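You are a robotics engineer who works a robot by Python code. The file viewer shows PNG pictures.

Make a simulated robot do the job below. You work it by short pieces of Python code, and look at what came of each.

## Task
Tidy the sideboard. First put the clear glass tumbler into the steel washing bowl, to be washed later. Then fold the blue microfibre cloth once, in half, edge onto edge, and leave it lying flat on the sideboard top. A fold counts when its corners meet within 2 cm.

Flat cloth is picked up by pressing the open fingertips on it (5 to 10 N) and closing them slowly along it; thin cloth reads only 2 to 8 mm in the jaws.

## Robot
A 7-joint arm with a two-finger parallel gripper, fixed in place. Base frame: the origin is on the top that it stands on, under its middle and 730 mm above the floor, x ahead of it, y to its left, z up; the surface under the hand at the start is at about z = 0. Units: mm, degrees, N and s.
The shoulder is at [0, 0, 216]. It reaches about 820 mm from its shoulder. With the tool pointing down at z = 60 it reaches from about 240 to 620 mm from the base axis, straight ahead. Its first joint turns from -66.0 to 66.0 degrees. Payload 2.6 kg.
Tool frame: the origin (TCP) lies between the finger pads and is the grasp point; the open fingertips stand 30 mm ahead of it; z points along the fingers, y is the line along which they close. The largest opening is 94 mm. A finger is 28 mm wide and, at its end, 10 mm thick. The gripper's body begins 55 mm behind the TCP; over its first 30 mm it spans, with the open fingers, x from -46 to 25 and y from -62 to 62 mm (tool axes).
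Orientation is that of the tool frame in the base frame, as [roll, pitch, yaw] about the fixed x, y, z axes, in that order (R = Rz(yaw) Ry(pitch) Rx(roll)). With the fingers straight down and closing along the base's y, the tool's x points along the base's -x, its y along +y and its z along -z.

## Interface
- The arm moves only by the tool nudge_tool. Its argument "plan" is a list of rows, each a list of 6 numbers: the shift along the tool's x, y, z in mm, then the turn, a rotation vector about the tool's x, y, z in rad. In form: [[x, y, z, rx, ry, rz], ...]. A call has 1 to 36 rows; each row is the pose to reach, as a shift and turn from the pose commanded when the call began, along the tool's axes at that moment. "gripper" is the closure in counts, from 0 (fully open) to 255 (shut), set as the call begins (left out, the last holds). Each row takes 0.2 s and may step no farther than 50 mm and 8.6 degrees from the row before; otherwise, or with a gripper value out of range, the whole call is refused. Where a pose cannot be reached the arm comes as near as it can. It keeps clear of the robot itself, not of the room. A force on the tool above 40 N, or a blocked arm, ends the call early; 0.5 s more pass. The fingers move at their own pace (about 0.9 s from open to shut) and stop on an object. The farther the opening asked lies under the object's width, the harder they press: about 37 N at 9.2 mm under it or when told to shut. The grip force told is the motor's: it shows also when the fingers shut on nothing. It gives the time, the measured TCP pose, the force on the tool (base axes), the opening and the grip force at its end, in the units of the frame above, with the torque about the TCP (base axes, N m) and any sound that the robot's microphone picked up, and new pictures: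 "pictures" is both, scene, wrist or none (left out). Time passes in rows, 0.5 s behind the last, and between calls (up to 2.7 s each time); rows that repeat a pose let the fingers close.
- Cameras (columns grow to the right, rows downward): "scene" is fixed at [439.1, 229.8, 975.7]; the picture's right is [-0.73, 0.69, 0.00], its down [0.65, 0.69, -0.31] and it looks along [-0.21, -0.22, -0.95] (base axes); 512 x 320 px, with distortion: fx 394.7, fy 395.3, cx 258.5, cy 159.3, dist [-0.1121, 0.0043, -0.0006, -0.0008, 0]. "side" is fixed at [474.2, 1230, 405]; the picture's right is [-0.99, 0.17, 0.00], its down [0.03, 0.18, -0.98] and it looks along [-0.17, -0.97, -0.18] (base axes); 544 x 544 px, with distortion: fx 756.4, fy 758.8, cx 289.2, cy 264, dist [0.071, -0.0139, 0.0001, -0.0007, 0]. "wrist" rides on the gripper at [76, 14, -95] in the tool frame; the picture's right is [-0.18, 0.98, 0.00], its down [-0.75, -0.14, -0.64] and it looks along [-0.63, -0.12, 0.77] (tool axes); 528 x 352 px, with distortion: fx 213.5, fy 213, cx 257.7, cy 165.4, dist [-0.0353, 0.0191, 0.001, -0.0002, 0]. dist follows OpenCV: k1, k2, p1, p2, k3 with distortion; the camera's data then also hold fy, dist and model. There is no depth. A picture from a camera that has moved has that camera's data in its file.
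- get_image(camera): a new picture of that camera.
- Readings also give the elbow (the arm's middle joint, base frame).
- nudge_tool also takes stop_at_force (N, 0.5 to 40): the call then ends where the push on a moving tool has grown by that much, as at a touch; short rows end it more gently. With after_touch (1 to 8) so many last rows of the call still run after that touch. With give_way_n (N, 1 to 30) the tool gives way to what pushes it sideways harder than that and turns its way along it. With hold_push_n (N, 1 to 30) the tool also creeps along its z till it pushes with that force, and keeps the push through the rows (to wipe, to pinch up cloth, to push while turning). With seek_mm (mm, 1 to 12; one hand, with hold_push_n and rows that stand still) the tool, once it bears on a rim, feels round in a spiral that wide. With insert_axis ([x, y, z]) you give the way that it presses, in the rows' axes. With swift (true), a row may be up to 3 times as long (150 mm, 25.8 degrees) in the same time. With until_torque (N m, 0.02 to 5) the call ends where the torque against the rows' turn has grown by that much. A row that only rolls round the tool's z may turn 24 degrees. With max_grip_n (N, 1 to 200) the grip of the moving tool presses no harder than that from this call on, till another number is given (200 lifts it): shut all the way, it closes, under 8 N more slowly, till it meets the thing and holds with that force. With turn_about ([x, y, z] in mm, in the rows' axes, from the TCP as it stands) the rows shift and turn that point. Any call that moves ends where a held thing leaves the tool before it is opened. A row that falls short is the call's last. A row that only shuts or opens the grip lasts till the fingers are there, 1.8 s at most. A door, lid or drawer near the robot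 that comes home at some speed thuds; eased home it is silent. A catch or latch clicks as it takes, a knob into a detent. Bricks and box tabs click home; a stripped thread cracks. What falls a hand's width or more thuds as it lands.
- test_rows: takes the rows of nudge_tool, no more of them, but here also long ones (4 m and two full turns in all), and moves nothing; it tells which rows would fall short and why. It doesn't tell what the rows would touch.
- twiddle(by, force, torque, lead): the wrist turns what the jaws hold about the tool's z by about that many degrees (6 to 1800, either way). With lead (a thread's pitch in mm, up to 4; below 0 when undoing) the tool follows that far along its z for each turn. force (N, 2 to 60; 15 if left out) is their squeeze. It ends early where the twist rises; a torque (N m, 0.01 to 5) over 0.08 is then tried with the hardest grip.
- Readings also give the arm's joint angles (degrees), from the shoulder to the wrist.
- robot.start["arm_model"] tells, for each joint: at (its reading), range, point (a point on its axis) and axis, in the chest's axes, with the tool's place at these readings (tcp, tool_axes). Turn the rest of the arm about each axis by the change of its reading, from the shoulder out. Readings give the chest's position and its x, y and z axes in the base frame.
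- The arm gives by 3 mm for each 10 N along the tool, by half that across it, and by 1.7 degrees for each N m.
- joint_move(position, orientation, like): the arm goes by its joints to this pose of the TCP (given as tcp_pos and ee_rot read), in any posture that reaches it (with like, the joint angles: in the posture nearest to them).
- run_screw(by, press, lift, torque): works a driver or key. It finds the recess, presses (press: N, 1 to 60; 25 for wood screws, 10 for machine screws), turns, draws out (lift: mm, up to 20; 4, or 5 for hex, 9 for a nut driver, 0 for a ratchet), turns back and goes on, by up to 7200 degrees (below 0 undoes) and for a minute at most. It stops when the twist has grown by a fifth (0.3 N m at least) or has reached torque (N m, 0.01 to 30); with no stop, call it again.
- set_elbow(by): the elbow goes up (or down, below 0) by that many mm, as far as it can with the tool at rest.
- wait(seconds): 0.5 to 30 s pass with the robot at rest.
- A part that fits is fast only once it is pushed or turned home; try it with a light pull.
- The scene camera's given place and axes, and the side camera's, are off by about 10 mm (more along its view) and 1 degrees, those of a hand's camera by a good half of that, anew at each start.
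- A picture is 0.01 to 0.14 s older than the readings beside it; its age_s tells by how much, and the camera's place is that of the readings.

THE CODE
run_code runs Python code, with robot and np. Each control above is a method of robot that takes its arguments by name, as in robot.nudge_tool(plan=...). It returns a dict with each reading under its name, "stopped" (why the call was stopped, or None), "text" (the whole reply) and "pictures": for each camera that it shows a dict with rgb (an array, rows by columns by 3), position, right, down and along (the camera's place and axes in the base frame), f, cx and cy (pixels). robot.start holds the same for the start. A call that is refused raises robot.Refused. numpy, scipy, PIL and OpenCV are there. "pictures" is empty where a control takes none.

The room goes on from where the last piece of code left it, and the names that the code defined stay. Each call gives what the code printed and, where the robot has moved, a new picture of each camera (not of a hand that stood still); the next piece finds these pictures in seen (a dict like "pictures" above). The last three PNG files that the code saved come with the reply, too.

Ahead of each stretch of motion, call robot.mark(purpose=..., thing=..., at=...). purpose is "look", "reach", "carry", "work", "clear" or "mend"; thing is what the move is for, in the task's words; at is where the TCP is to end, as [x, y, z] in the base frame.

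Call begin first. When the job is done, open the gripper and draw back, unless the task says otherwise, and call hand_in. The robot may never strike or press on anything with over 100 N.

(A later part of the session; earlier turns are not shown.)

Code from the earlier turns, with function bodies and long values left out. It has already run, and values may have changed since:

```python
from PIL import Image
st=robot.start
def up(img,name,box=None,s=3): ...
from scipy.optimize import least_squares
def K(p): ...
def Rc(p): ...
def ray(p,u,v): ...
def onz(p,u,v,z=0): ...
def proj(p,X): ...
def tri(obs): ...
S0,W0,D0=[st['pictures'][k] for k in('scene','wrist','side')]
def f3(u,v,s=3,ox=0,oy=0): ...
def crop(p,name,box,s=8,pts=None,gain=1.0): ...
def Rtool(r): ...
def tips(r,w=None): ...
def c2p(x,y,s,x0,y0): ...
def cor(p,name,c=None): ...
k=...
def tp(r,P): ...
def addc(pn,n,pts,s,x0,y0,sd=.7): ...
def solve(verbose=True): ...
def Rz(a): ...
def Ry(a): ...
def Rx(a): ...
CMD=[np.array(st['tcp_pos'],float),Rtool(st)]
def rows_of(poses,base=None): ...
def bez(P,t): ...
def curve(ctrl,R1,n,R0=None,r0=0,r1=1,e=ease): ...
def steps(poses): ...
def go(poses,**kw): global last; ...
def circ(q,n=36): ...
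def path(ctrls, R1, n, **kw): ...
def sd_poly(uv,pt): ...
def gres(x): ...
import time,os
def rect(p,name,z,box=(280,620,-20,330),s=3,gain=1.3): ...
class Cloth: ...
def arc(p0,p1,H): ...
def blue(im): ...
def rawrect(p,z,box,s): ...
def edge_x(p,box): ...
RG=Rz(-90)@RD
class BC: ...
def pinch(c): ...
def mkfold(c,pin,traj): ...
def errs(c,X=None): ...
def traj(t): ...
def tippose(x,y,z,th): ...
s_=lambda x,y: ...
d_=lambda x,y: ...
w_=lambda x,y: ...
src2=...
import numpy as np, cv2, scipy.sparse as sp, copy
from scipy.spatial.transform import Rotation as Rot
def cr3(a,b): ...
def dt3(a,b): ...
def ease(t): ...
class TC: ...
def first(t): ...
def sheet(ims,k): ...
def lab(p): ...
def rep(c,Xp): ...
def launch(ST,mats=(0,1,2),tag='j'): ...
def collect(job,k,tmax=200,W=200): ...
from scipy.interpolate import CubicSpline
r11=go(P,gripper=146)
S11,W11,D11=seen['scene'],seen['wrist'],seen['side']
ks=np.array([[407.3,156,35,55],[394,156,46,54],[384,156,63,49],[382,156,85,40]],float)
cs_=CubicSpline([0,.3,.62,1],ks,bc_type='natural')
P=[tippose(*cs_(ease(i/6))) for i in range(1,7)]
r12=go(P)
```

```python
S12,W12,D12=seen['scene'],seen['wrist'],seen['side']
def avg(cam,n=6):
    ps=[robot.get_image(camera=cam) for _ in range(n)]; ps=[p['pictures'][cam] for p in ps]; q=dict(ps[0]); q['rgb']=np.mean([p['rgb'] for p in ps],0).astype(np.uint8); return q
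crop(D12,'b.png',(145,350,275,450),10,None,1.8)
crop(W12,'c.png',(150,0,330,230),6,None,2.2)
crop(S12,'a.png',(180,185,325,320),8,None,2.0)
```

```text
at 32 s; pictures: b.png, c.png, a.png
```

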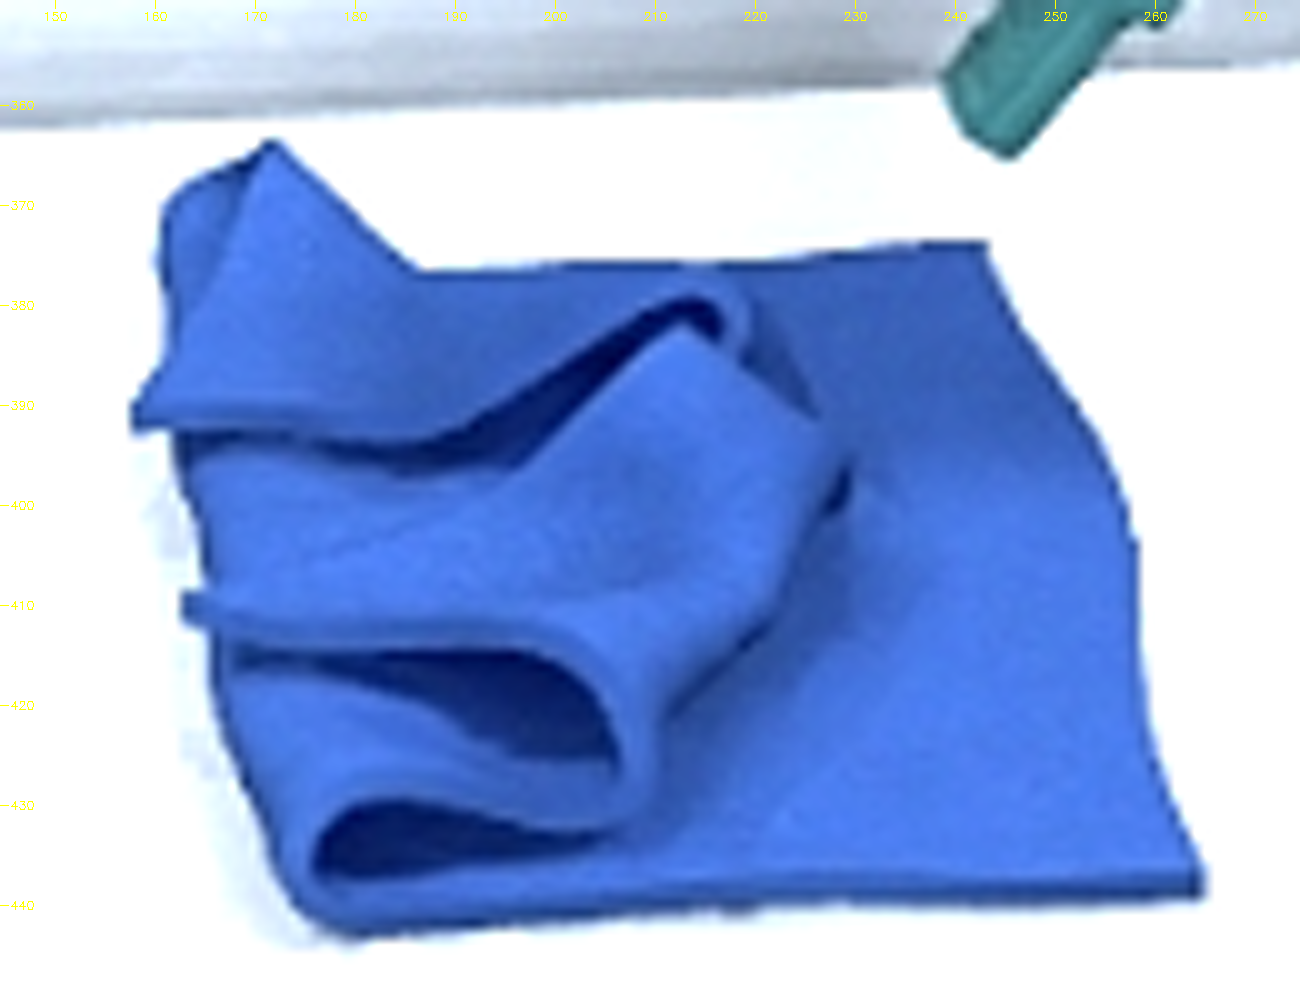

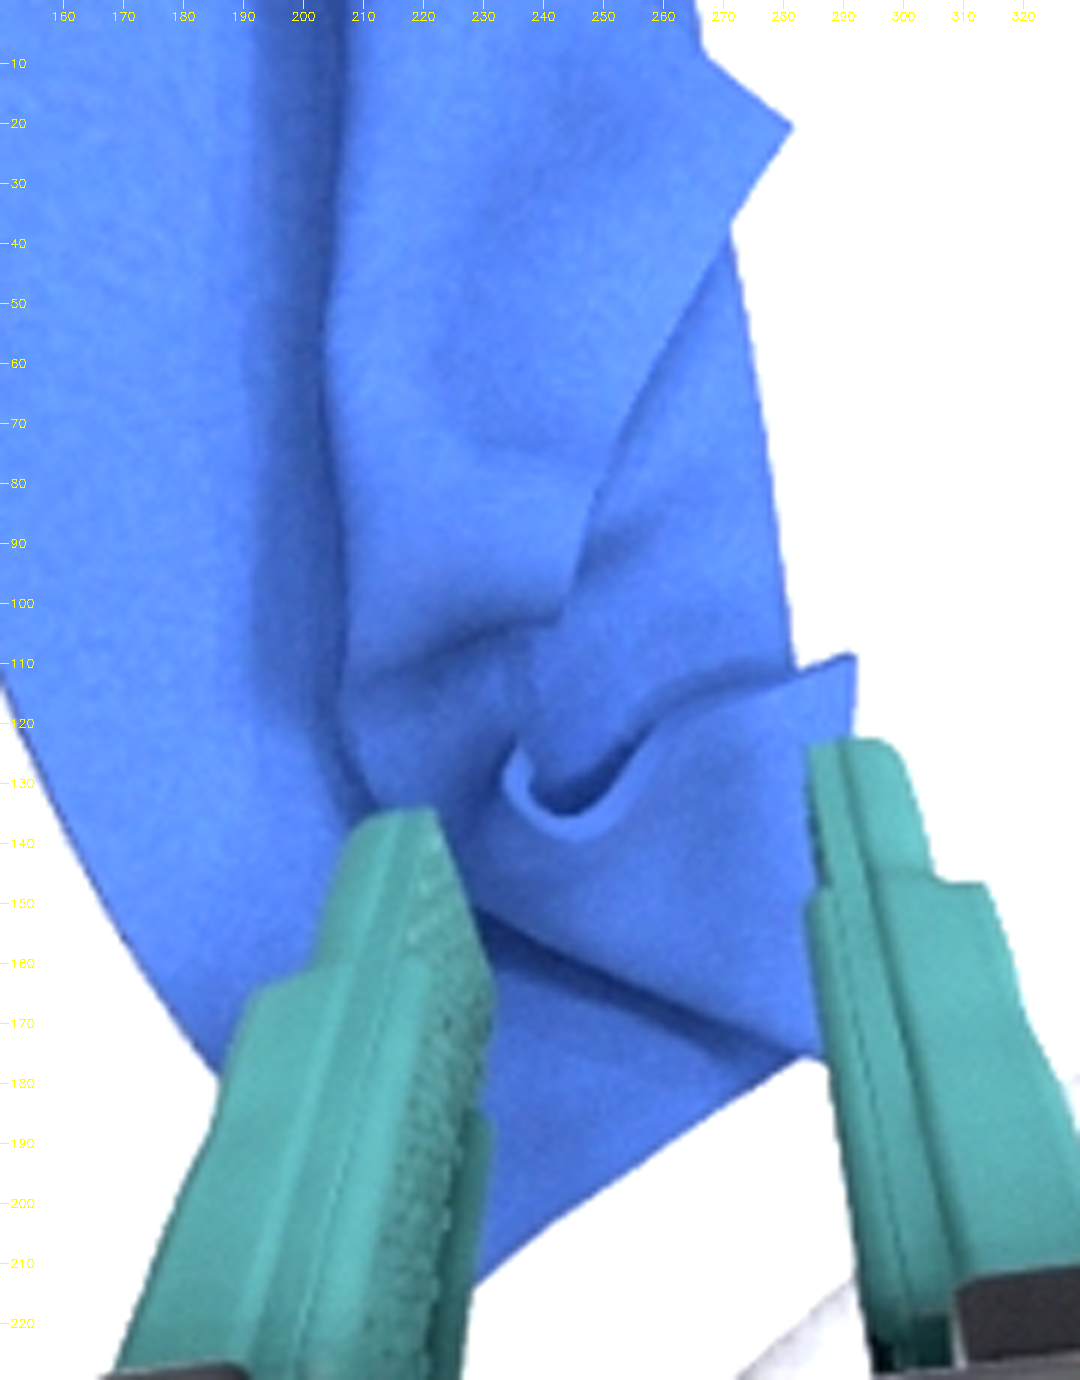

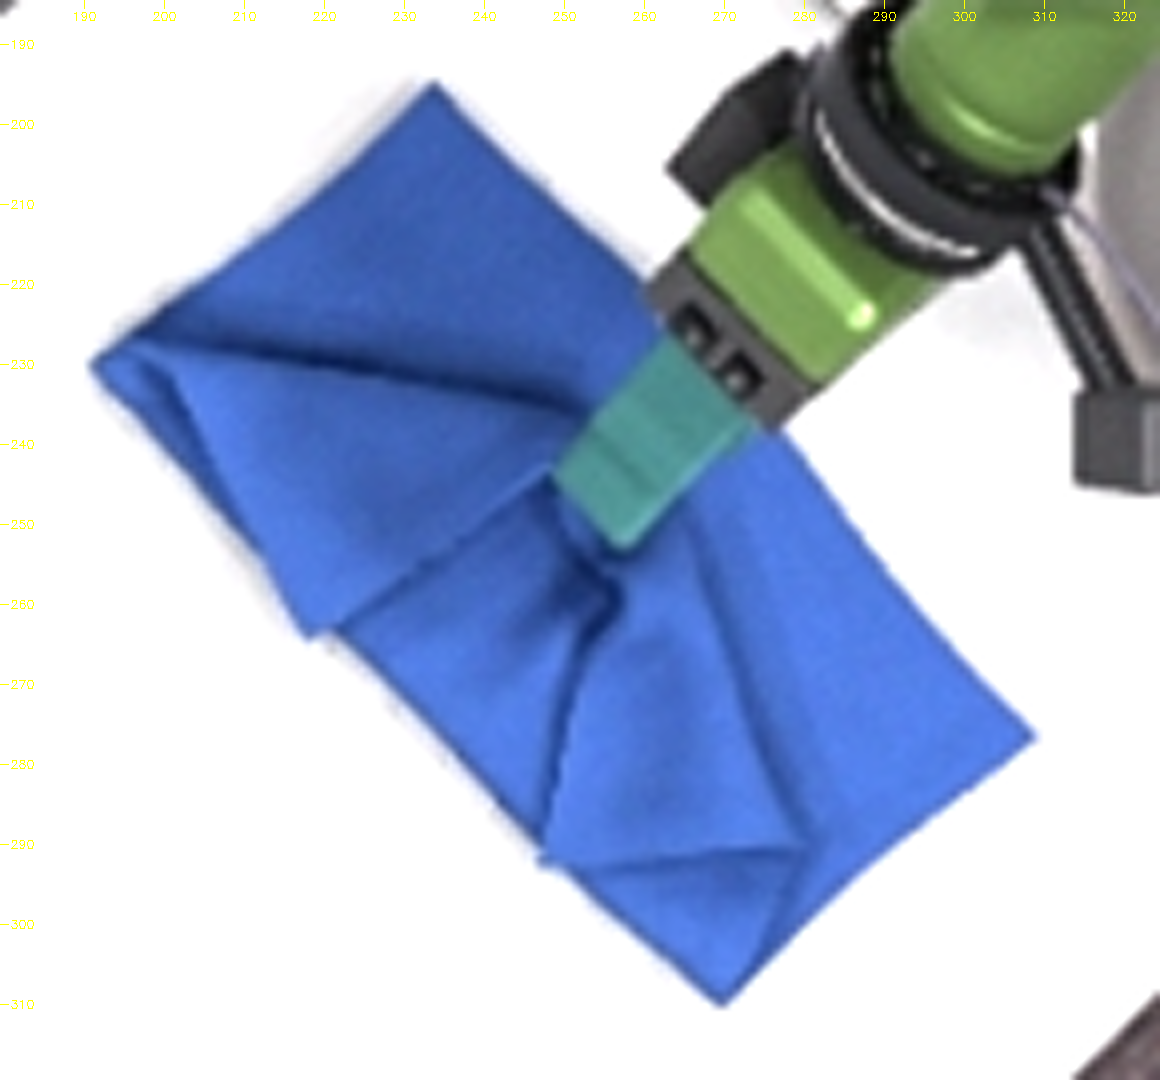

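```python
Sc,Dc,Wc=cor(S12,'scene'),cor(D12,'side'),cor(W12,'wrist')
s_=lambda x,y:(Sc,)+c2p(x,y,8,180,185); d_=lambda x,y:(Dc,)+c2p(x,y,10,145,350); w_=lambda x,y:(Wc,)+c2p(x,y,6,150,0)
print('A',onz(*s_(433,81),3.7),onz(*d_(988,241),3.7)); print('B',onz(*s_(1038,738),3.7),onz(*d_(1205,872),3.7))
for nm,o in [('C tip top',[s_(537,863),d_(180,595),w_(795,126)]),('D tip top',[s_(306,640),d_(131,403),w_(858,656)]),
  ('D arch',[s_(560,460),d_(700,280),w_(560,838)]),('C arch',[s_(622,605),d_(683,322),w_(560,615)]),
  ('C hinge end',[s_(805,850),d_(645,740)]),('D hinge end',[s_(165,350),d_(272,140)]),('C fold end',[s_(722,1008),d_(290,870)]),('D fold end',[s_(90,366),d_(160,215)]),
  ('C side edge mid',[s_(720,852),d_(480,625)]),('D edge low',[s_(430,562),d_(400,428),w_(680,715)])]:
    print(nm,tri(o))
for z in (10,15,20): print(z,'fold at D',onz(*s_(330,635),z),onz(*w_(797,668),z),'fold at C',onz(*s_(540,850),z),onz(*w_(730,225),z))
for y in (150,170,215,278): 
    for nm,xy in (('hump mid',(260,446)),('hump C',(270,668)),('hump end',(400,770))):
        o,d=ray(*d_(*xy)); print(y,nm,o+d*(y-o[1])/d[1])
rect(Sc,'a.png',20,box=(320,540,0,310),s=4,gain=2.0)
```

```text
A [345.4  22.5   3.7] [343.7  21.7   3.7]
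B [347.  288.3   3.7] [345.5 286.3   3.7]
C tip top (array([477.1, 216.3,  24.4]), [array([0.2, 0.5]), array([0.3, 0. ]), array([0.1, 1.5])])
D tip top (array([484. , 125. ,  20.4]), [array([0.2, 0.4]), array([-0.2,  0.1]), array([-0.,  1.])])
D arch (array([398.1, 137.3,  38.7]), [array([-0.7,  0.6]), array([ 1.3, -0.2]), array([-0.2, -0. ])])
C arch (array([406.8, 176.3,  45. ]), [array([ 0.3, -2.4]), array([-1. ,  0.4]), array([ 1.9, -5.1])])
C hinge end (array([418. , 264.2,  18.3]), [array([ 0.2, -0.2]), array([-0.4,  0. ])])
D hinge end (array([459.9,  35.1,  31.8]), [array([-0.3,  0.2]), array([ 0.5, -0. ])])
C fold end (array([465.1, 280.2,  10.4]), [array([ 0.2, -0.2]), array([-0.4,  0. ])])
D fold end (array([478.9,  20.3,  15.6]), [array([ 0.1, -0.1]), array([-0.1,  0. ])])
C side edge mid (array([437.4, 247.8,  29.4]), [array([-0.3,  0.2]), array([ 0.6, -0. ])])
D edge low (array([443.2, 131.1,  15.6]), [array([-0.2,  0.1]), array([0.8, 0.4]), array([ 0.8, -0.1])])
10 fold at D [478.2 126.6  10. ] [477.2 124.1  10. ] fold at C [474.1 212.9  10. ] [474.5 204.8  10. ]
15 fold at D [478.  127.1  15. ] [472.7 127.3  15. ] fold at C [473.9 213.   15. ] [470.  205.8  15. ]
20 fold at D [477.8 127.7  20. ] [468.2 130.5  20. ] fold at C [473.7 213.   20. ] [465.6 206.7  20. ]
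150 hump mid [465.3 150.   21.5]
150 hump C [464.6 150.  -12.5]
150 hump end [446.  150.  -29.5]
170 hump mid [465.6 170.   28.6]
170 hump C [464.9 170.   -4.7]
170 hump end [446.7 170.  -21.5]
215 hump mid [466.2 215.   44.6]
215 hump C [465.6 215.   12.7]
215 hump end [448.1 215.   -3.4]
278 hump mid [467.1 278.   67. ]
278 hump C [466.5 278.   37.1]
278 hump end [450.1 278.   22. ]
at 32 s; pictures: a.png
```

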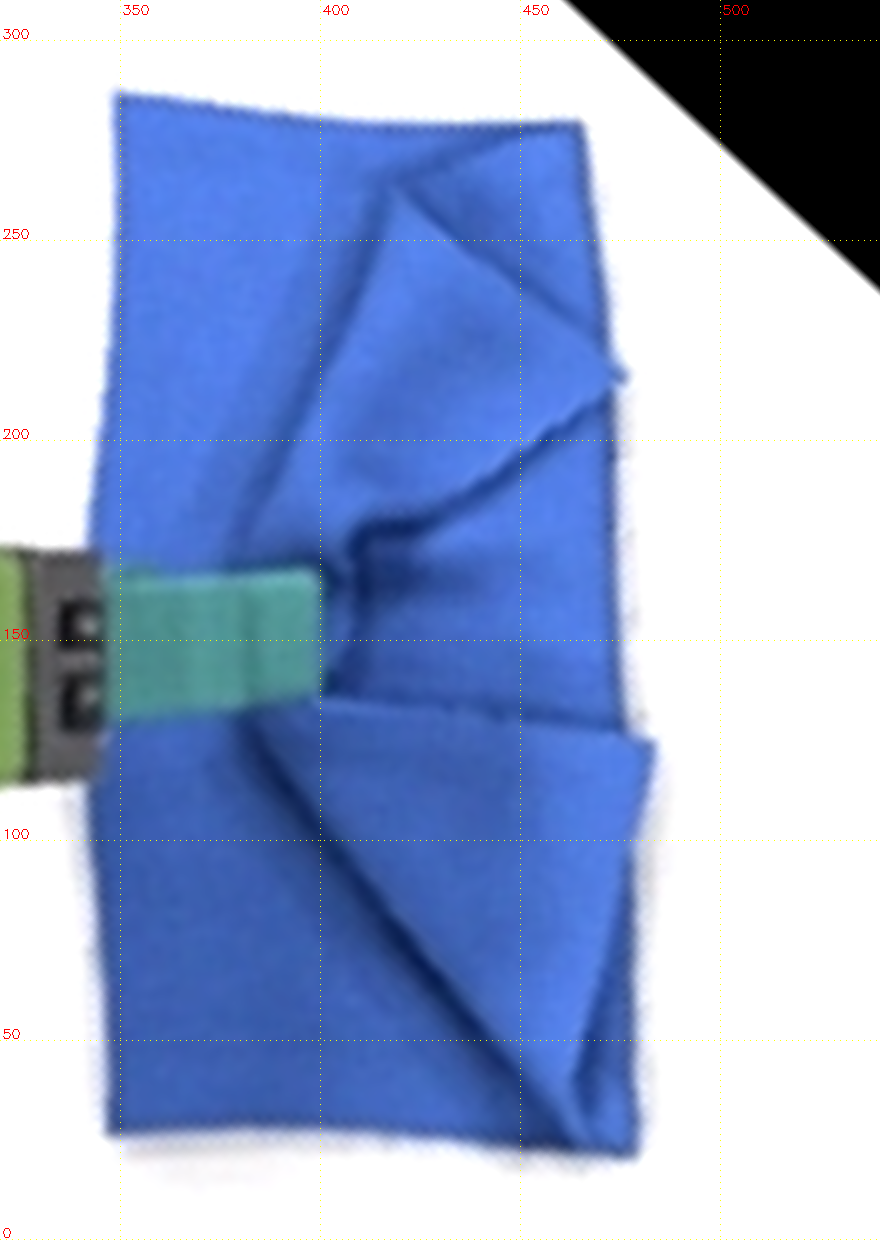

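```python
src3=src2+'''
class FC(TC):
    def setup(s,muf=1.0):
        ne=s.E.shape[1]; nt=s.T.shape[1]; r=np.arange(ne); q=np.arange(nt)
        s.Si=np.hstack([np.tile(np.arange(s.N),(3,1)),np.stack([s.E[0],s.E[1],s.E[1]]),s.T])
        s.Sw=np.hstack([np.full((3,s.N),1/3),np.tile([[.5],[.25],[.25]],(1,ne)),np.full((3,nt),1/3)]).astype(f32); s.Sb=s.bid[s.Si[0]]; s.muf=muf
        s.att=np.zeros(s.N,bool); s.attrel=np.zeros((3,s.N),f32)
    def sam(s,A,k): return sum(A[:,s.Si[i,k]]*s.Sw[i,k] for i in range(3))
    def frun(s,T,hand):
        # hand(t)-> tip (B,3), R (B,3,3), w (B,), grab (B,)
        dt=f32(s.dt); N=int(T/s.dt); Ei=s.E.ravel(); im=dt/s.m; M=12; hb=np.array([.012,.003,.038],f32)[:,None]
        for k in range(N):
            if k%M==0:
                p,R,w,g=hand(k/N*T); p2,R2,w2,_=hand(min(T,(k+M)/N*T))
                Pa=s.sam(s.x,slice(None)); L=np.einsum('nji,jn->in',R[s.Sb],Pa-p[s.Sb].T)
                near=np.nonzero((np.abs(L[0])<.021)&(np.abs(np.abs(L[1])-w[s.Sb]/2-.005)<.013)&(L[2]<.007)&(L[2]>-.085)&~s.att[s.Si[:,:]].all(0))[0]
                nb=s.Sb[near]; near=np.r_[near,near]; sgn=np.r_[np.ones(len(nb)),-np.ones(len(nb))]; nb=np.r_[nb,nb]; Rn=R[nb].astype(f32)
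                c0=(p[nb]+R[nb,:,1]*(sgn*(w[nb]/2+.005))[:,None]-R[nb,:,2]*.04).T.astype(f32)
                Ln=L[:,near].copy(); Ln[1]+=sgn*(w2-w)[nb]/2; vf=((np.einsum('nij,jn->in',R2[nb],Ln)+p2[nb].T-Pa[:,near])/(M*dt)).astype(f32)
                Lv=np.einsum('nji,jn->in',R[s.bid],s.x-p[s.bid].T); gv=g[s.bid]>.5
                had=np.bincount(s.bid,s.att,len(s.P))>0
                new=gv&~had[s.bid]&(np.abs(Lv[0])<.0155)&(np.abs(Lv[1])<w[s.bid]/2+.001)&(Lv[2]<.0005)&(Lv[2]>-.04); s.attrel[:,new]=Lv[:,new]; s.att=(s.att|new)&gv
                ai=np.nonzero(s.att)[0]; vp=(np.einsum('nij,jn->in',R2[s.bid[ai]],s.attrel[:,ai])+p2[s.bid[ai]].T-s.x[:,ai])/(M*dt)
            x=s.x+s.v*f32(dt*.35); d=x.take(s.E[0],1)-x.take(s.E[1],1); l=np.sqrt(dt3(d,d))+f32(1e-9); e=l-s.l0; F=d*(s.ke*np.maximum(e,e*s.ce)/l)
            if k%2==0: Fb=s.bend(s.x+s.v*f32(dt*3))
            s.v*=f32(1-s.damp*dt); s.v+=(s.scat(Ei,np.hstack([-F,F]))+Fb)*im; s.v[2]-=f32(9.81)*dt
            if k%24==0: s.pairs()
            s.contact(dt)
            if len(near):
                q=np.einsum('nji,jn->in',Rn,s.sam(s.x,near)-c0-vf*((k%M)*dt)); o=q-np.clip(q,-hb,hb); dd=np.sqrt(dt3(o,o)); kk=(dd<.00375)&(dd>1e-6)
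                if kk.any():
                    j=near[kk]; n=np.einsum('nij,jn->in',Rn[kk],o[:,kk]/dd[kk]); rv=s.sam(s.v,j)-vf[:,kk]; vn=dt3(rv,n); me=s.m[s.Si[0,j]]*.3
                    J=np.maximum(0,(.00375-dd[kk])*50000*dt-vn*.25)*me; vt=rv-n*vn; l=np.sqrt(dt3(vt,vt))+1e-9; I=n*J-vt*(np.minimum(s.muf*J,l*me*.6)/l)
                    s.v+=s.scat(s.Si[:,j].ravel(),np.hstack([I*s.Sw[i,j] for i in range(3)]))/s.m
            pen=np.maximum(-s.x[2]/dt-s.v[2],0); s.v[2]+=pen; vt=np.hypot(s.v[0],s.v[1])+f32(1e-9); s.v[:2]*=np.maximum(0,1-s.mu*pen/vt)
            s.v[:,ai]=vp; s.x+=s.v*dt
'''
open('tc.py','w').write(src3); exec(src3)
PP_=[dict(n=19,Lg=Lg,k=k,cr=cr,kd=kd,mesh='a',mu=.4,mc=.8) for k,cr,kd in((150,.1,1),(100,1,.25)) for Lg in(.015,.017,.019)]
t0=time.time(); c=FC(PP_); c.pinch(); f=c.hand(first); c.run(2.2,f,False)
f0=c.hand(lambda t:[.469-.062*t,.157-.001*t,.074*np.cos(t*1.2)-.004*t,40+15*t,0,0]); pin0=c.pin.copy(); n=19
ex=np.array([[o+n*n-1,o+n*(n-1)] for o in c.o]).ravel(); Xs=c.x[:,ex].copy(); Xe=np.tile(np.array([[.474,.216,.021],[.481,.125,.017]]).T,(1,len(PP_)))
c.pin=np.r_[pin0,ex]; c.damp=6
c.run(1.6,lambda t:np.hstack([f0(ease(t)),Xs+(Xe-Xs)*ease(t)+np.array([[0],[0],[.012]])*np.sin(np.pi*t)]))
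c.pin=ex; c.damp=20; c.run(.5,lambda t:Xe); c.run(.4); c.damp=4; c.run(.5); print(time.time()-t0)
ims=[]
for b,p in enumerate(c.P):
    q=c.cor(b); ims.append(c.draw(b,W=450,txt=lab(p)+'|C %.0f %.0f %.0f D %.0f %.0f %.0f B%.0f'%(*q[2],*q[3],q[1,0])))
Image.fromarray(sheet(ims,3)).save('a.png'); cS=c
```

```text
42.32799291610718
at 32 s; pictures: a.png
```

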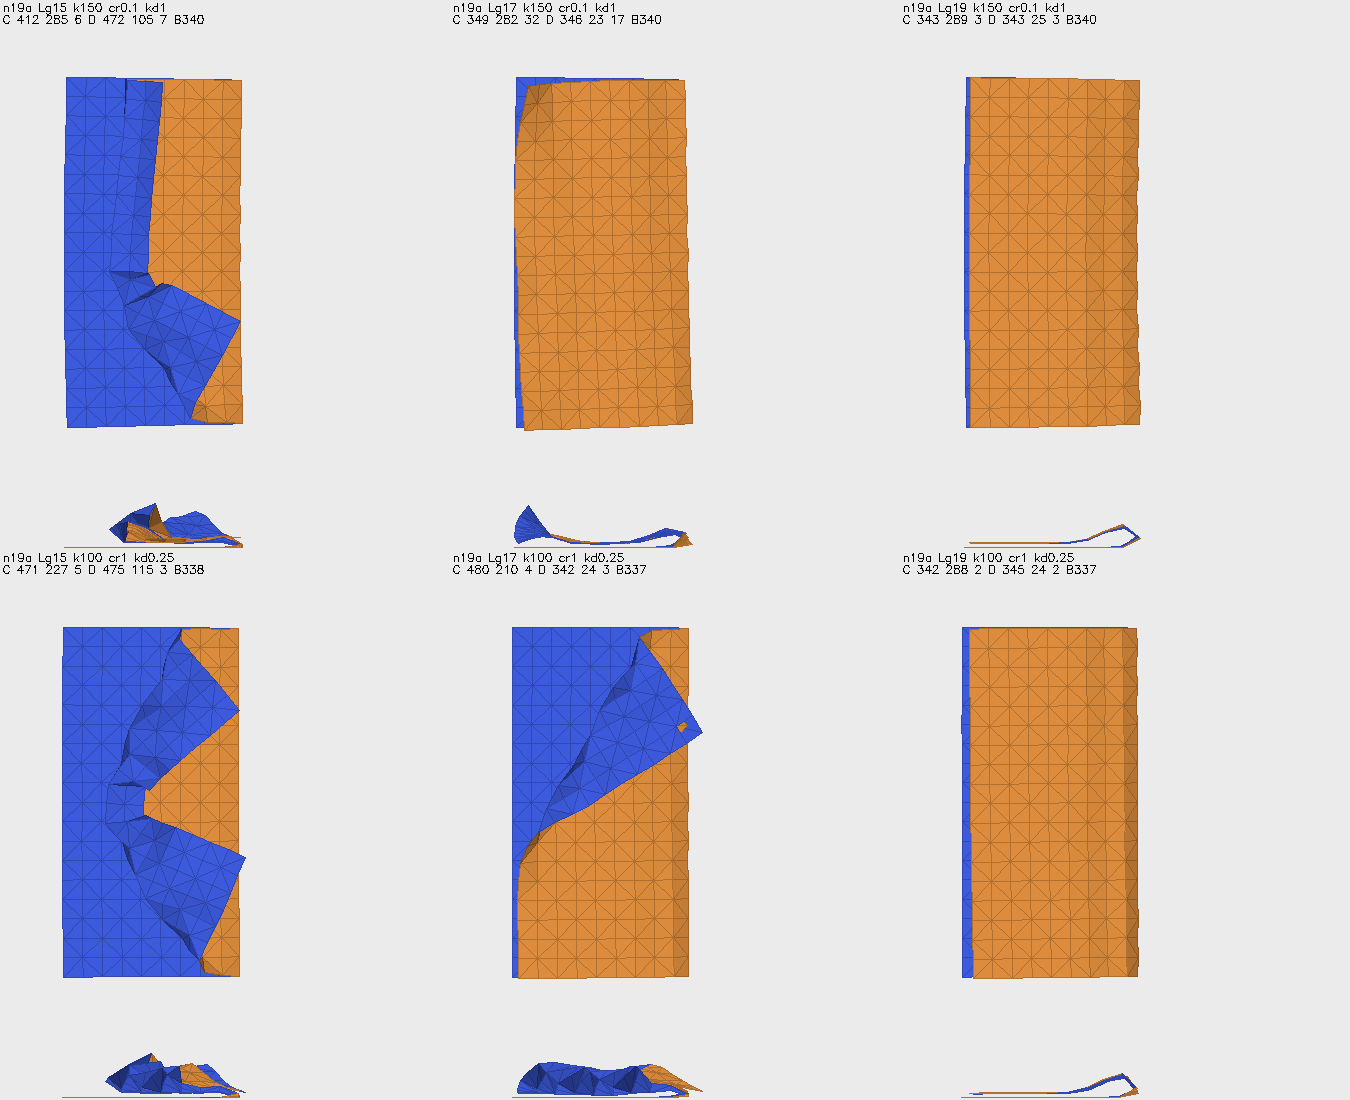

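```python
src4=src3.replace("M=s.kh*np.where(s.qh,np.sin(th),th*np.minimum(1,(np.pi-np.abs(th))*8));","s.tp=np.clip(s.tp,th-s.ty/3,th+s.ty/3); M=s.kh*(th+3*(th-s.tp))*np.minimum(1,(np.pi-np.abs(th))*20);")
src4=src4.replace("s.damp=2.; s.cp=None;","s.damp=2.; s.tp=np.zeros(s.H.shape[1],f32); s.ty=np.array([p.get('ty',0) for p in P],f32)[s.bid[s.H[0]]]; s.dt*=.8; s.cp=None;")
open('tc.py','w').write(src4); exec(src4)
PP_=[dict(n=19,Lg=Lg,k=k,cr=cr,kd=kd,mesh='a',mu=.4,mc=.8,ty=ty) for k,cr,kd in((120,.1,.5),) for ty in(.06,.15) for Lg in(.016,.0175,.019)]
t0=time.time(); c=FC(PP_); c.pinch(); f=c.hand(first); c.run(2.2,f,False); print([c.cor(b)[2] for b in range(6)])
f0=c.hand(lambda t:[.469-.062*t,.157-.001*t,.074*np.cos(t*1.2)-.004*t,40+15*t,0,0]); pin0=c.pin.copy(); n=19
ex=np.array([[o+n*n-1,o+n*(n-1)] for o in c.o]).ravel(); Xs=c.x[:,ex].copy(); Xe=np.tile(np.array([[.476,.216,.021],[.483,.125,.017]]).T,(1,len(PP_)))
c.pin=np.r_[pin0,ex]; c.damp=6
c.run(1.6,lambda t:np.hstack([f0(ease(t)),Xs+(Xe-Xs)*ease(t)+np.array([[0],[0],[.012]])*np.sin(np.pi*t)]))
c.pin=ex; c.damp=20; c.run(.5,lambda t:Xe); c.run(.4); c.damp=4; c.run(.5); print(time.time()-t0)
ims=[]
for b,p in enumerate(c.P):
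    q=c.cor(b); ims.append(c.draw(b,W=450,txt=lab(p)+' ty%g|C %.0f %.0f %.0f D %.0f %.0f %.0f B%.0f'%(p['ty'],*q[2],*q[3],q[1,0])))
Image.fromarray(sheet(ims,3)).save('a.png'); cS=c
```

```text
[array([510. , 171.7,   0. ], dtype=float32), array([506.9, 176.2,   0. ], dtype=float32), array([513.7, 183.9,   5.1], dtype=float32), array([508.9, 175.3,   0. ], dtype=float32), array([511.5, 182.4,   2.8], dtype=float32), array([523.6, 193.2,  12.3], dtype=float32)]
42.25774669647217
at 32 s; pictures: a.png
```

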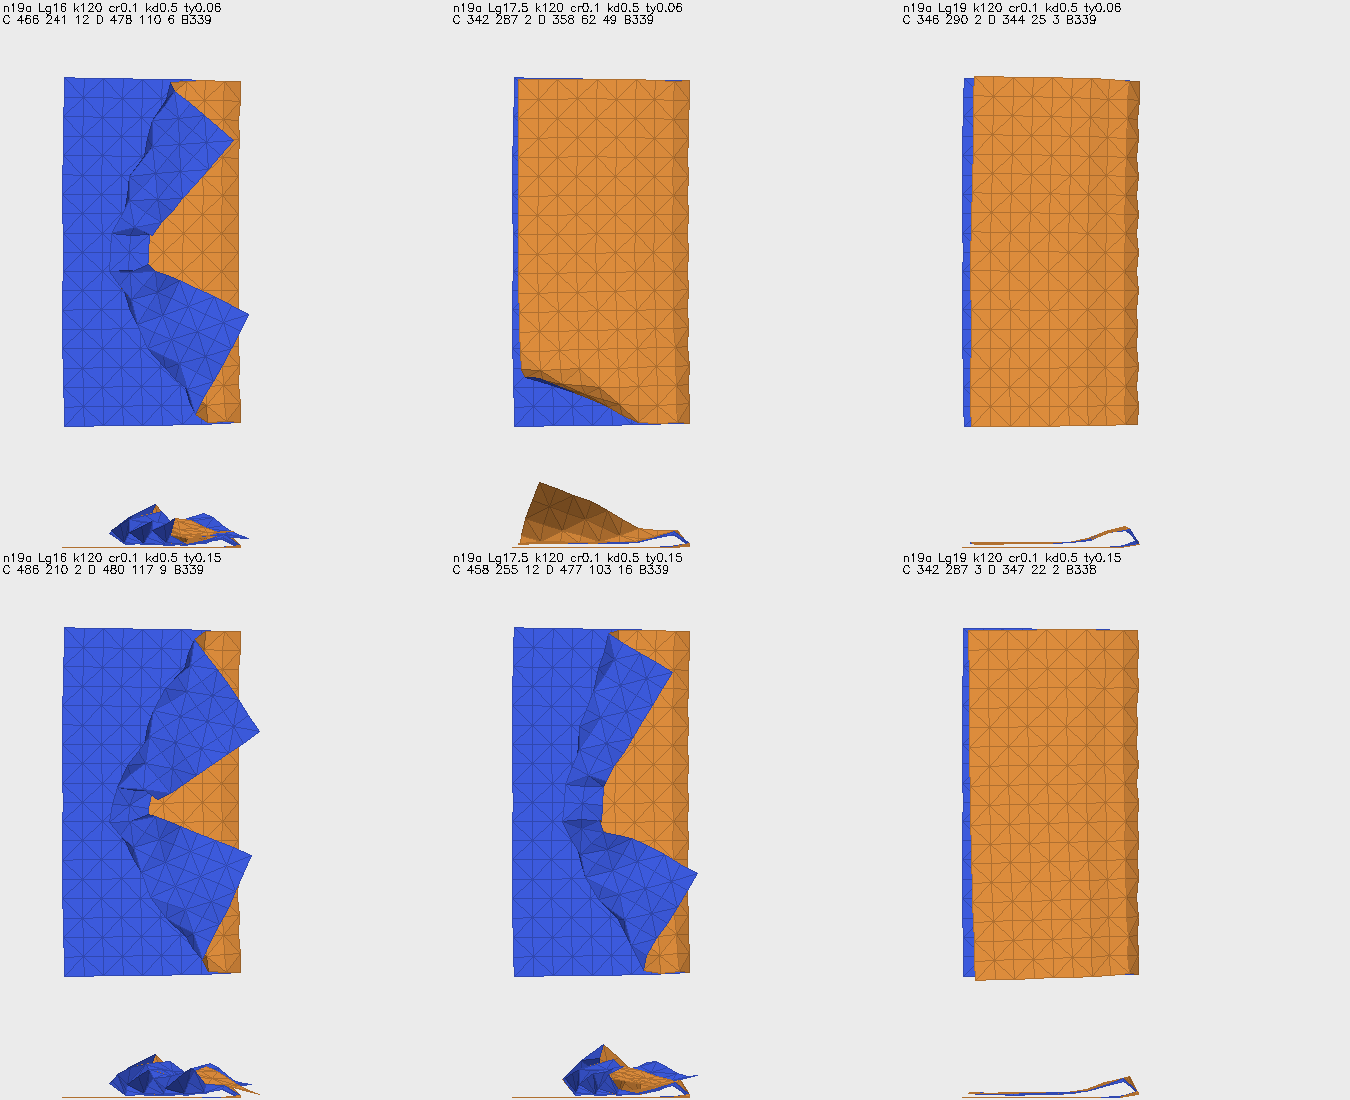

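```python
from scipy.interpolate import PchipInterpolator
def clone(c,bs):
    d=FC([c.P[b] for b in bs]); d.x=np.hstack([c.get(b).T for b in bs]).copy(); d.tp=np.concatenate([c.tp[c.bid[c.H[0]]==b] for b in bs]); d.setup(); d.damp=3; return d
def handof(keys):
    # keys per sim: t, leading edge x,y,z, tilt(+ = fingers point -x), yaw, w, grab
    F=[PchipInterpolator(np.array(k,float)[:,0],np.array(k,float)[:,1:]) for k in keys]
    def hand(t):
        q=np.array([f(min(t,k[-1][0])) for f,k in zip(F,keys)]); R=Rot.from_euler('yz',q[:,3:5],degrees=True).as_matrix()@RG
        return (q[:,:3]+R[:,:,1]*(q[:,5:6]/2+10))/1000,R,q[:,5]/1000,q[:,6]
    return hand
bs=[0,0,0,3,3,3,4,4,4]; d=clone(cS,bs); keys=[]; names=[]
for i,b in enumerate(bs):
    x,y,z=cS.cor(b)[3]; xf=474; v=i%3
    if v==0: k=[(0,xf+16,y-5,z-2,18,0,5,0),(.4,xf+1,y-5,z-2,18,0,5,0),(.9,xf-4,y-7,z+14,18,5,5,0),(1.5,440,y-30,z+16,10,30,5,0),(2.2,400,60,20,0,38,5,0),(2.8,365,35,16,0,38,5,0)]
    if v==1: k=[(0,xf+16,y-2,z-2,0,0,5,0),(.4,xf+1,y-3,z-2,0,0,5,0),(.9,xf-14,y-12,z-1,0,15,5,0),(1.5,435,y-35,11,0,35,5,0),(2.2,400,60,11,0,38,5,0),(2.8,365,35,11,0,38,5,0)]
    if v==2: k=[(0,xf+16,y-5,z-2,18,0,5,0),(.4,xf+1,y-5,z-2,18,0,5,0),(.9,xf-4,y-7,z+14,18,5,5,0),(1.5,445,y-25,z+32,18,30,5,0),(2.2,405,65,40,10,38,5,0),(2.8,365,35,25,0,38,5,0)]
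    keys.append(k)
hand=handof(keys); t0=time.time(); snaps=[]
for j in range(6):
    d.frun(.55,lambda t:hand(j*.55+t)); snaps.append((d.x.copy(),hand((j+1)*.55)))
print(time.time()-t0)
def drawh(d,b,X,h,W=200,txt=''):
    im=d.draw(b,W=W,X=X,txt=txt); p,R,w,_=[a[b] for a in h]; sc=W/.34
    for sg in(1,-1):
        C=np.array([p+R@[a,sg*(w/2+e),0] for a,e in((-.014,0),(.014,0),(.014,.01),(-.014,.01))])
        cv2.polylines(im,[np.stack([(C[:,0]-.29)*sc,W-C[:,1]*sc+10],1).astype(np.int32)],True,(0,200,0),1)
        cv2.polylines(im,[np.stack([(C[:,0]-.29)*sc,W+97-C[:,2]*sc],1).astype(np.int32)],True,(0,200,0),1)
    return im
Image.fromarray(sheet([drawh(d,b,X,h,W=180,txt='m%d v%d'%(bs[b],b%3)) for X,h in snaps[1:] for b in range(9)],9)).save('a.png')
```

```text
76.08202624320984
at 32 s; pictures: a.png
```

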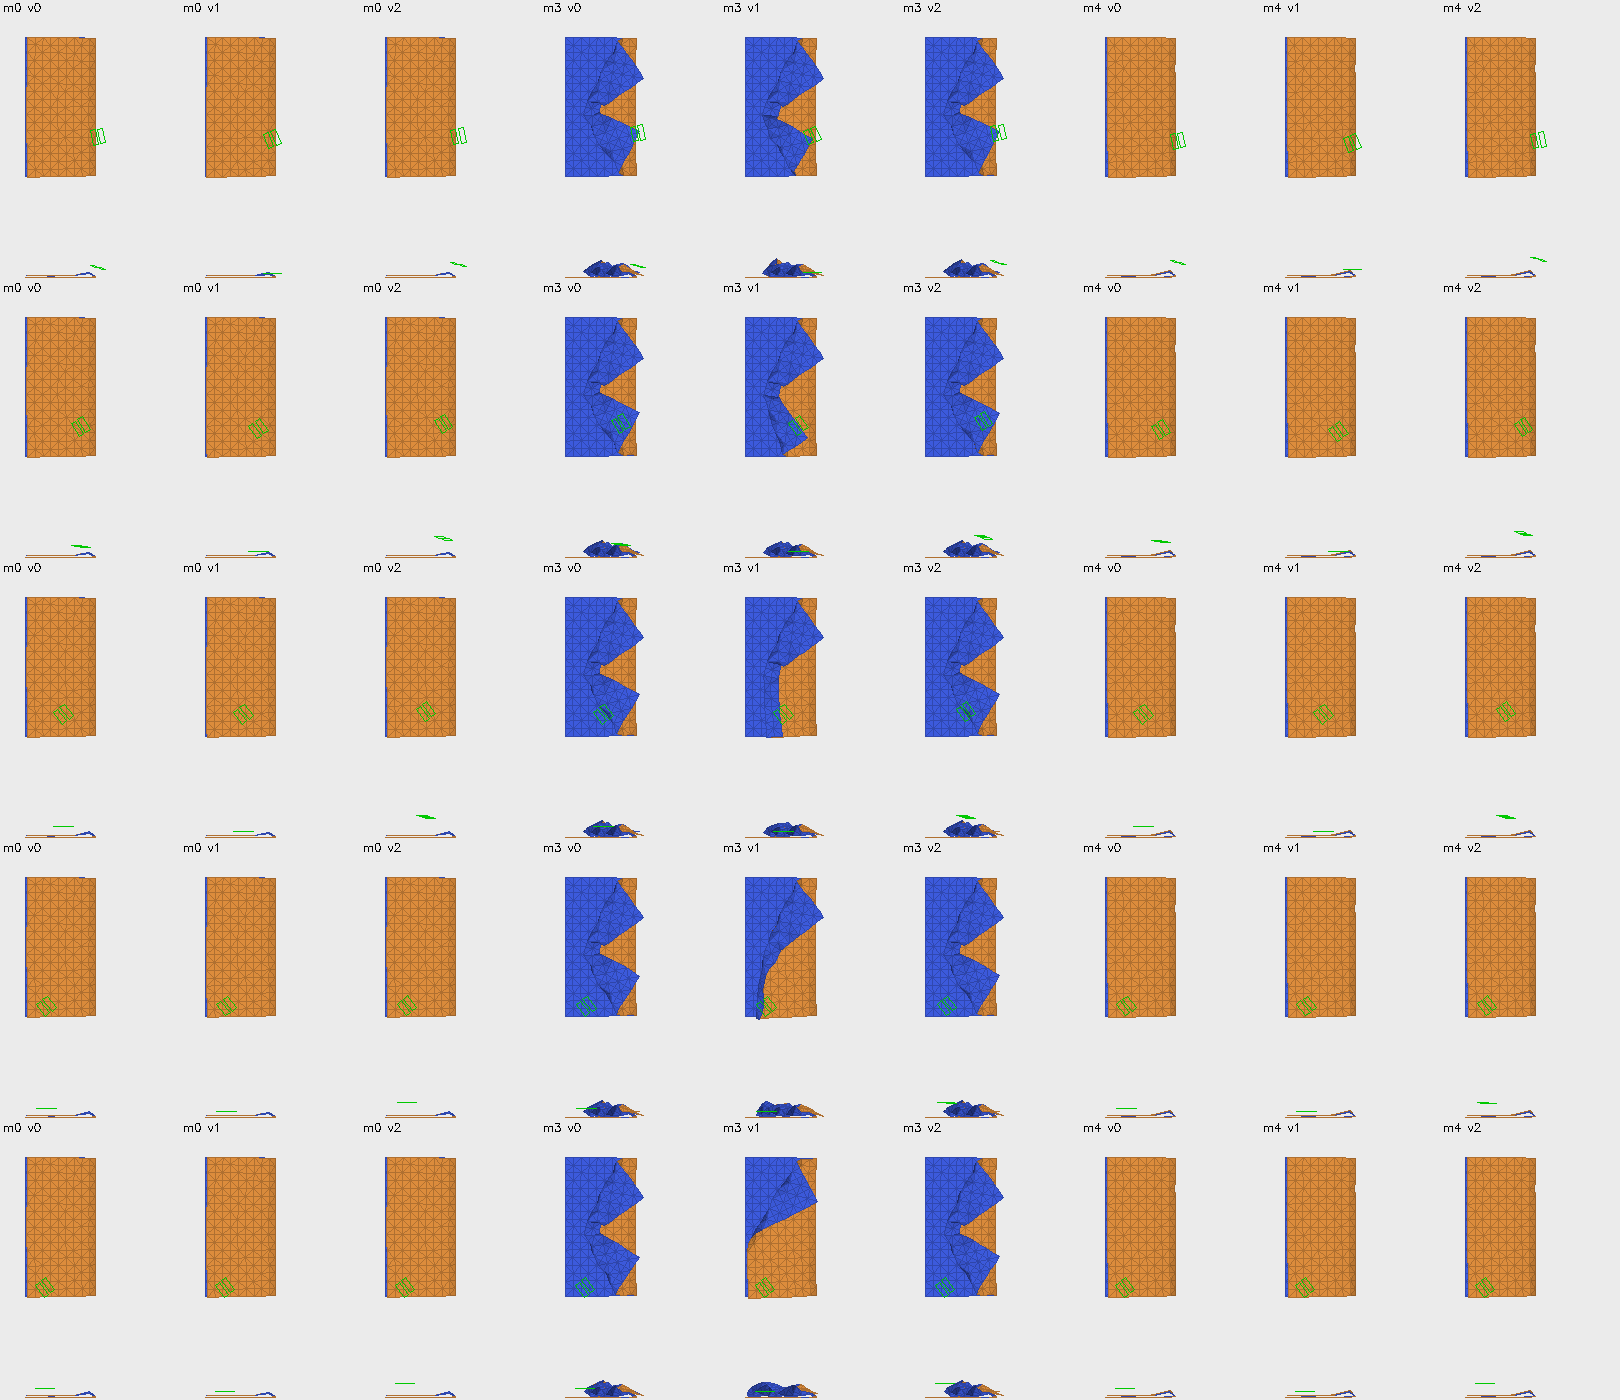

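```python
RS=Rz(38)@RG; uD=-RS[:,1]; print(uD)
CMD[0]=CMD[0]+(np.array(r12['tcp_pos'])-CMD[0])*.5
tipD=np.array([484,125,0.]); start=tipD-uD*21+[0,0,46]
P=path([[CMD[0],[420,150,112],[start[0],start[1],118],start]],RS,12,r0=0,r1=.9)
print(steps(P),[round(float((p+30*R[:,2])[2])) for p,R in P]); print(robot.test_rows(plan=rows_of(P))['text'])
robot.mark(purpose='mend',thing='blue microfibre cloth: wall-side corner that flapped back',at=list(map(float,start)))
r13=go(P,gripper=243,max_grip_n=200)
```

```text
[-0.8 -0.6 -0. ]
(np.float64(21.694456964307804), np.float64(6.310782537369865)) [84, 84, 83, 83, 81, 78, 70, 58, 43, 29, 19, 16]
every row is in reach
clock: 34.4
tcp_pos: [499.9, 135.5, 45.1]
ee_rot: [179.9, 0.1, 128.6]
contact_force: [0.7, 0.3, 0.3]
moment: [-0.01, 0.01, 0.01]
width: 4.6
grasp_force: 0.0
joint angles: [12.7, 58.1, 48.2, 77.6, 156.2, -75.3, -65.8]
elbow: [268.0, -37.5, 362.5]
joints allow a turn about the tool's z of: [240.0, -160.0]
chest position: [0.5, -0.3, 215.8]
chest axes: [[1.0, 0.0, 0.0], [0.0, 1.0, 0.0], [0.0, 0.0, 1.0]]
at 34 s; pictures: scene, wrist, side
```

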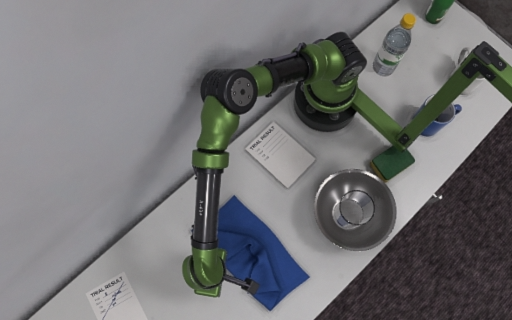

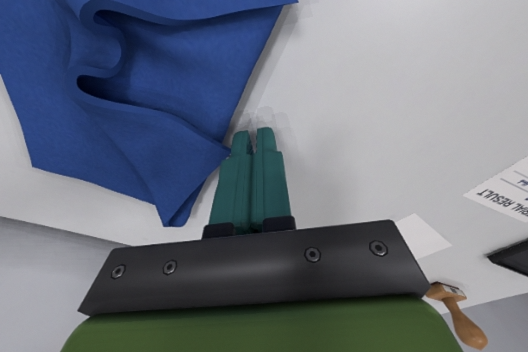

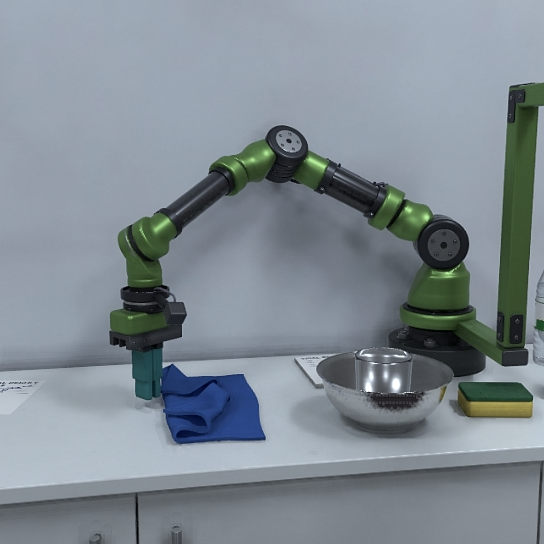

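```python
S13,W13,D13=seen['scene'],seen['wrist'],seen['side']
AM=st['arm_model']; a0=np.array(AM['at']); pt=np.array(AM['point']); ax=np.array(AM['axis']); ax/=np.linalg.norm(ax,axis=1)[:,None]; RNG=np.array(AM['range'])
def fk(q):
    R=np.eye(3); t=np.zeros(3); pts=[]; axs=[]
    for i in range(7):
        p=R@pt[i]+t; a=R@ax[i]; pts.append(p); axs.append(a); Q=Rot.from_rotvec(a*np.radians(q[i]-a0[i])).as_matrix(); R=Q@R; t=Q@(t-p)+p
    o=np.array([0,0,216.]); return R@np.array(AM['tcp'])+t+o,R@np.array(AM['tool_axes']).T,np.array(pts)+o,np.array(axs)
q13=np.array(r13['joint angles']); p,R,pts,axs=fk(q13); print(p,pts[3],axs[3],pts[5])
def ik(p,R,q0,fix=None):
    def res(q):
        a,b,_,_=fk(q); r=list(a-p)+list(Rot.from_matrix(b@R.T).as_rotvec()*300)+list((q-q0)*.002)
        if fix: r.append((q[fix[0]]-fix[1])*5)
        return r
    s=least_squares(res,q0); return s.x,np.linalg.norm(s.fun[:6])
for nm,tcp in(('start',[500,136,45]),('mid',[435,86,42]),('end',[368,35,45])):
    for j3 in(60,48,35,20,0,-20):
        q,e=ik(np.array(tcp,float),RS,q13,(2,j3)); q2,e2=ik(np.array(tcp,float),RS,np.array([-15,50,0,80,-20,70,40.]),(2,j3))
        print(nm,'flip',q,'elbow',fk(q)[2][3],'| normal',q2)
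Sc=cor(S0,'scene'); print('back edge',[onz(Sc,*f3(*xy),0) for xy in((85,958),(450,640),(880,272))])
Dc=cor(D0,'side'); print([onz(Dc,*f3(*xy,oy=280),0) for xy in((5,274),(600,240),(1000,222))])
crop(S13,'a.png',(120,20,380,230),5,None,1.4)
crop(W13,'b.png',(60,0,330,240),5,None,2.0)
```

```text
[499.6 135.4  45.8] [270.9 -39.9 364.1] [-0.2  0.7  0.6] [499.1 135.5 245.8]
start flip [ 17.6  64.4  60.   77.3 147.4 -82.7 -57.6] elbow [279.6 -63.3 337.4] | normal [ 17.6  64.4  60.   77.3 -80.1  82.7  74.8]
start flip [ 12.5  58.2  48.   77.3 156.4 -75.4 -65.5] elbow [271.4 -38.9 363.4] | normal [ 12.5  58.2  48.   77.3 -65.8  75.4  72.2]
start flip [  5.8  53.4  35.   77.3 166.9 -69.7 -74. ] elbow [262.6 -10.7 382.8] | normal [  5.8  53.3  35.   77.3 -51.6  69.7  67.6]
start flip [ -2.9  49.8  20.   77.3 179.5 -65.7 -83.5] elbow [252.9  22.1 396.1] | normal [ -2.9  49.8  20.   77.3 -36.3  65.7  60.7]
start flip [-15.2  48.2   0.   77.3 197.3 -63.9 -95.5] elbow [240.8  65.5 402.1] | normal [-15.2  48.2  -0.   77.3 -17.3  63.9  49.9]
start flip [ -27.6   49.8  -20.    77.3  216.3  -65.7 -106.2] elbow [229.3 109.  396.2] | normal [-27.6  49.8 -20.   77.3   0.4  65.8  37.9]
mid flip [ 30.2  55.1  60.   99.2 144.7 -70.8 -58.6] elbow [ 238.8 -111.   381.9] | normal [ 30.2  55.1  60.   99.2 -74.5  70.8  82.2]
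mid flip [ 23.3  47.8  48.   99.2 153.6 -62.5 -68.4] elbow [230.4 -77.  410.6] | normal [ 23.3  47.8  48.   99.2 -60.2  62.5  77.8]
mid flip [ 14.8  42.4  35.   99.2 164.  -56.6 -78.5] elbow [222.4 -42.2 429.7] | normal [ 14.8  42.4  35.   99.2 -46.2  56.6  71.3]
mid flip [  3.9  38.7  20.   99.2 176.4 -52.7 -89.6] elbow [214.4  -5.3 441.6] | normal [  3.9  38.7  20.   99.2 -31.5  52.7  62.6]
mid flip [ -11.2   37.     0.    99.2  193.4  -51.  -103.4] elbow [205.   40.5 446.7] | normal [-11.2  37.   -0.   99.2 -13.4  51.   49.8]
mid flip [ -26.3   38.7  -20.    99.2  211.4  -52.7 -116.2] elbow [196.2  86.4 441.7] | normal [-26.3  38.7 -20.   99.2   3.6  52.7  36. ]
end flip [ 42.4  44.1  60.  117.1 144.4 -58.9 -64.8] elbow [ 182.8 -134.4  429.1] | normal [ 42.4  44.1  60.  117.1 -67.2  58.9  83.6]
end flip [ 34.1  36.6  48.  117.1 153.6 -51.1 -75.9] elbow [177.1 -94.9 453.7] | normal [ 34.   36.6  48.  117.1 -53.2  51.1  77.2]
end flip [ 24.   31.6  35.  117.1 163.9 -46.1 -86.8] elbow [172.6 -59.3 468.1] | normal [ 24.   31.6  35.  117.1 -40.1  46.1  69.2]
end flip [ 11.6  28.4  20.  117.1 175.5 -43.  -98.1] elbow [168.7 -24.9 476.4] | normal [ 11.6  28.4  20.  117.1 -26.8  43.   59.6]
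end flip [  -5.4   27.     0.   117.1  190.8  -41.7 -111.8] elbow [164.6  15.6 479.8] | normal [ -5.4  27.   -0.  117.1 -10.8  41.7  46.6]
end flip [ -22.5   28.4  -20.   117.1  206.8  -43.  -124.8] elbow [161.   56.2 476.4] | normal [-22.5  28.4 -20.  117.1   4.5  43.   32.9]
back edge [array([911.4, -84.3,   0. ]), array([527.8, -84. ,   0. ]), array([ 37.7, -83.1,   0. ])]
[array([740.7, -77.8,   0. ]), array([409.7, -80.3,   0. ]), array([167.7, -75.1,   0. ])]
at 34 s; pictures: a.png, b.png
```

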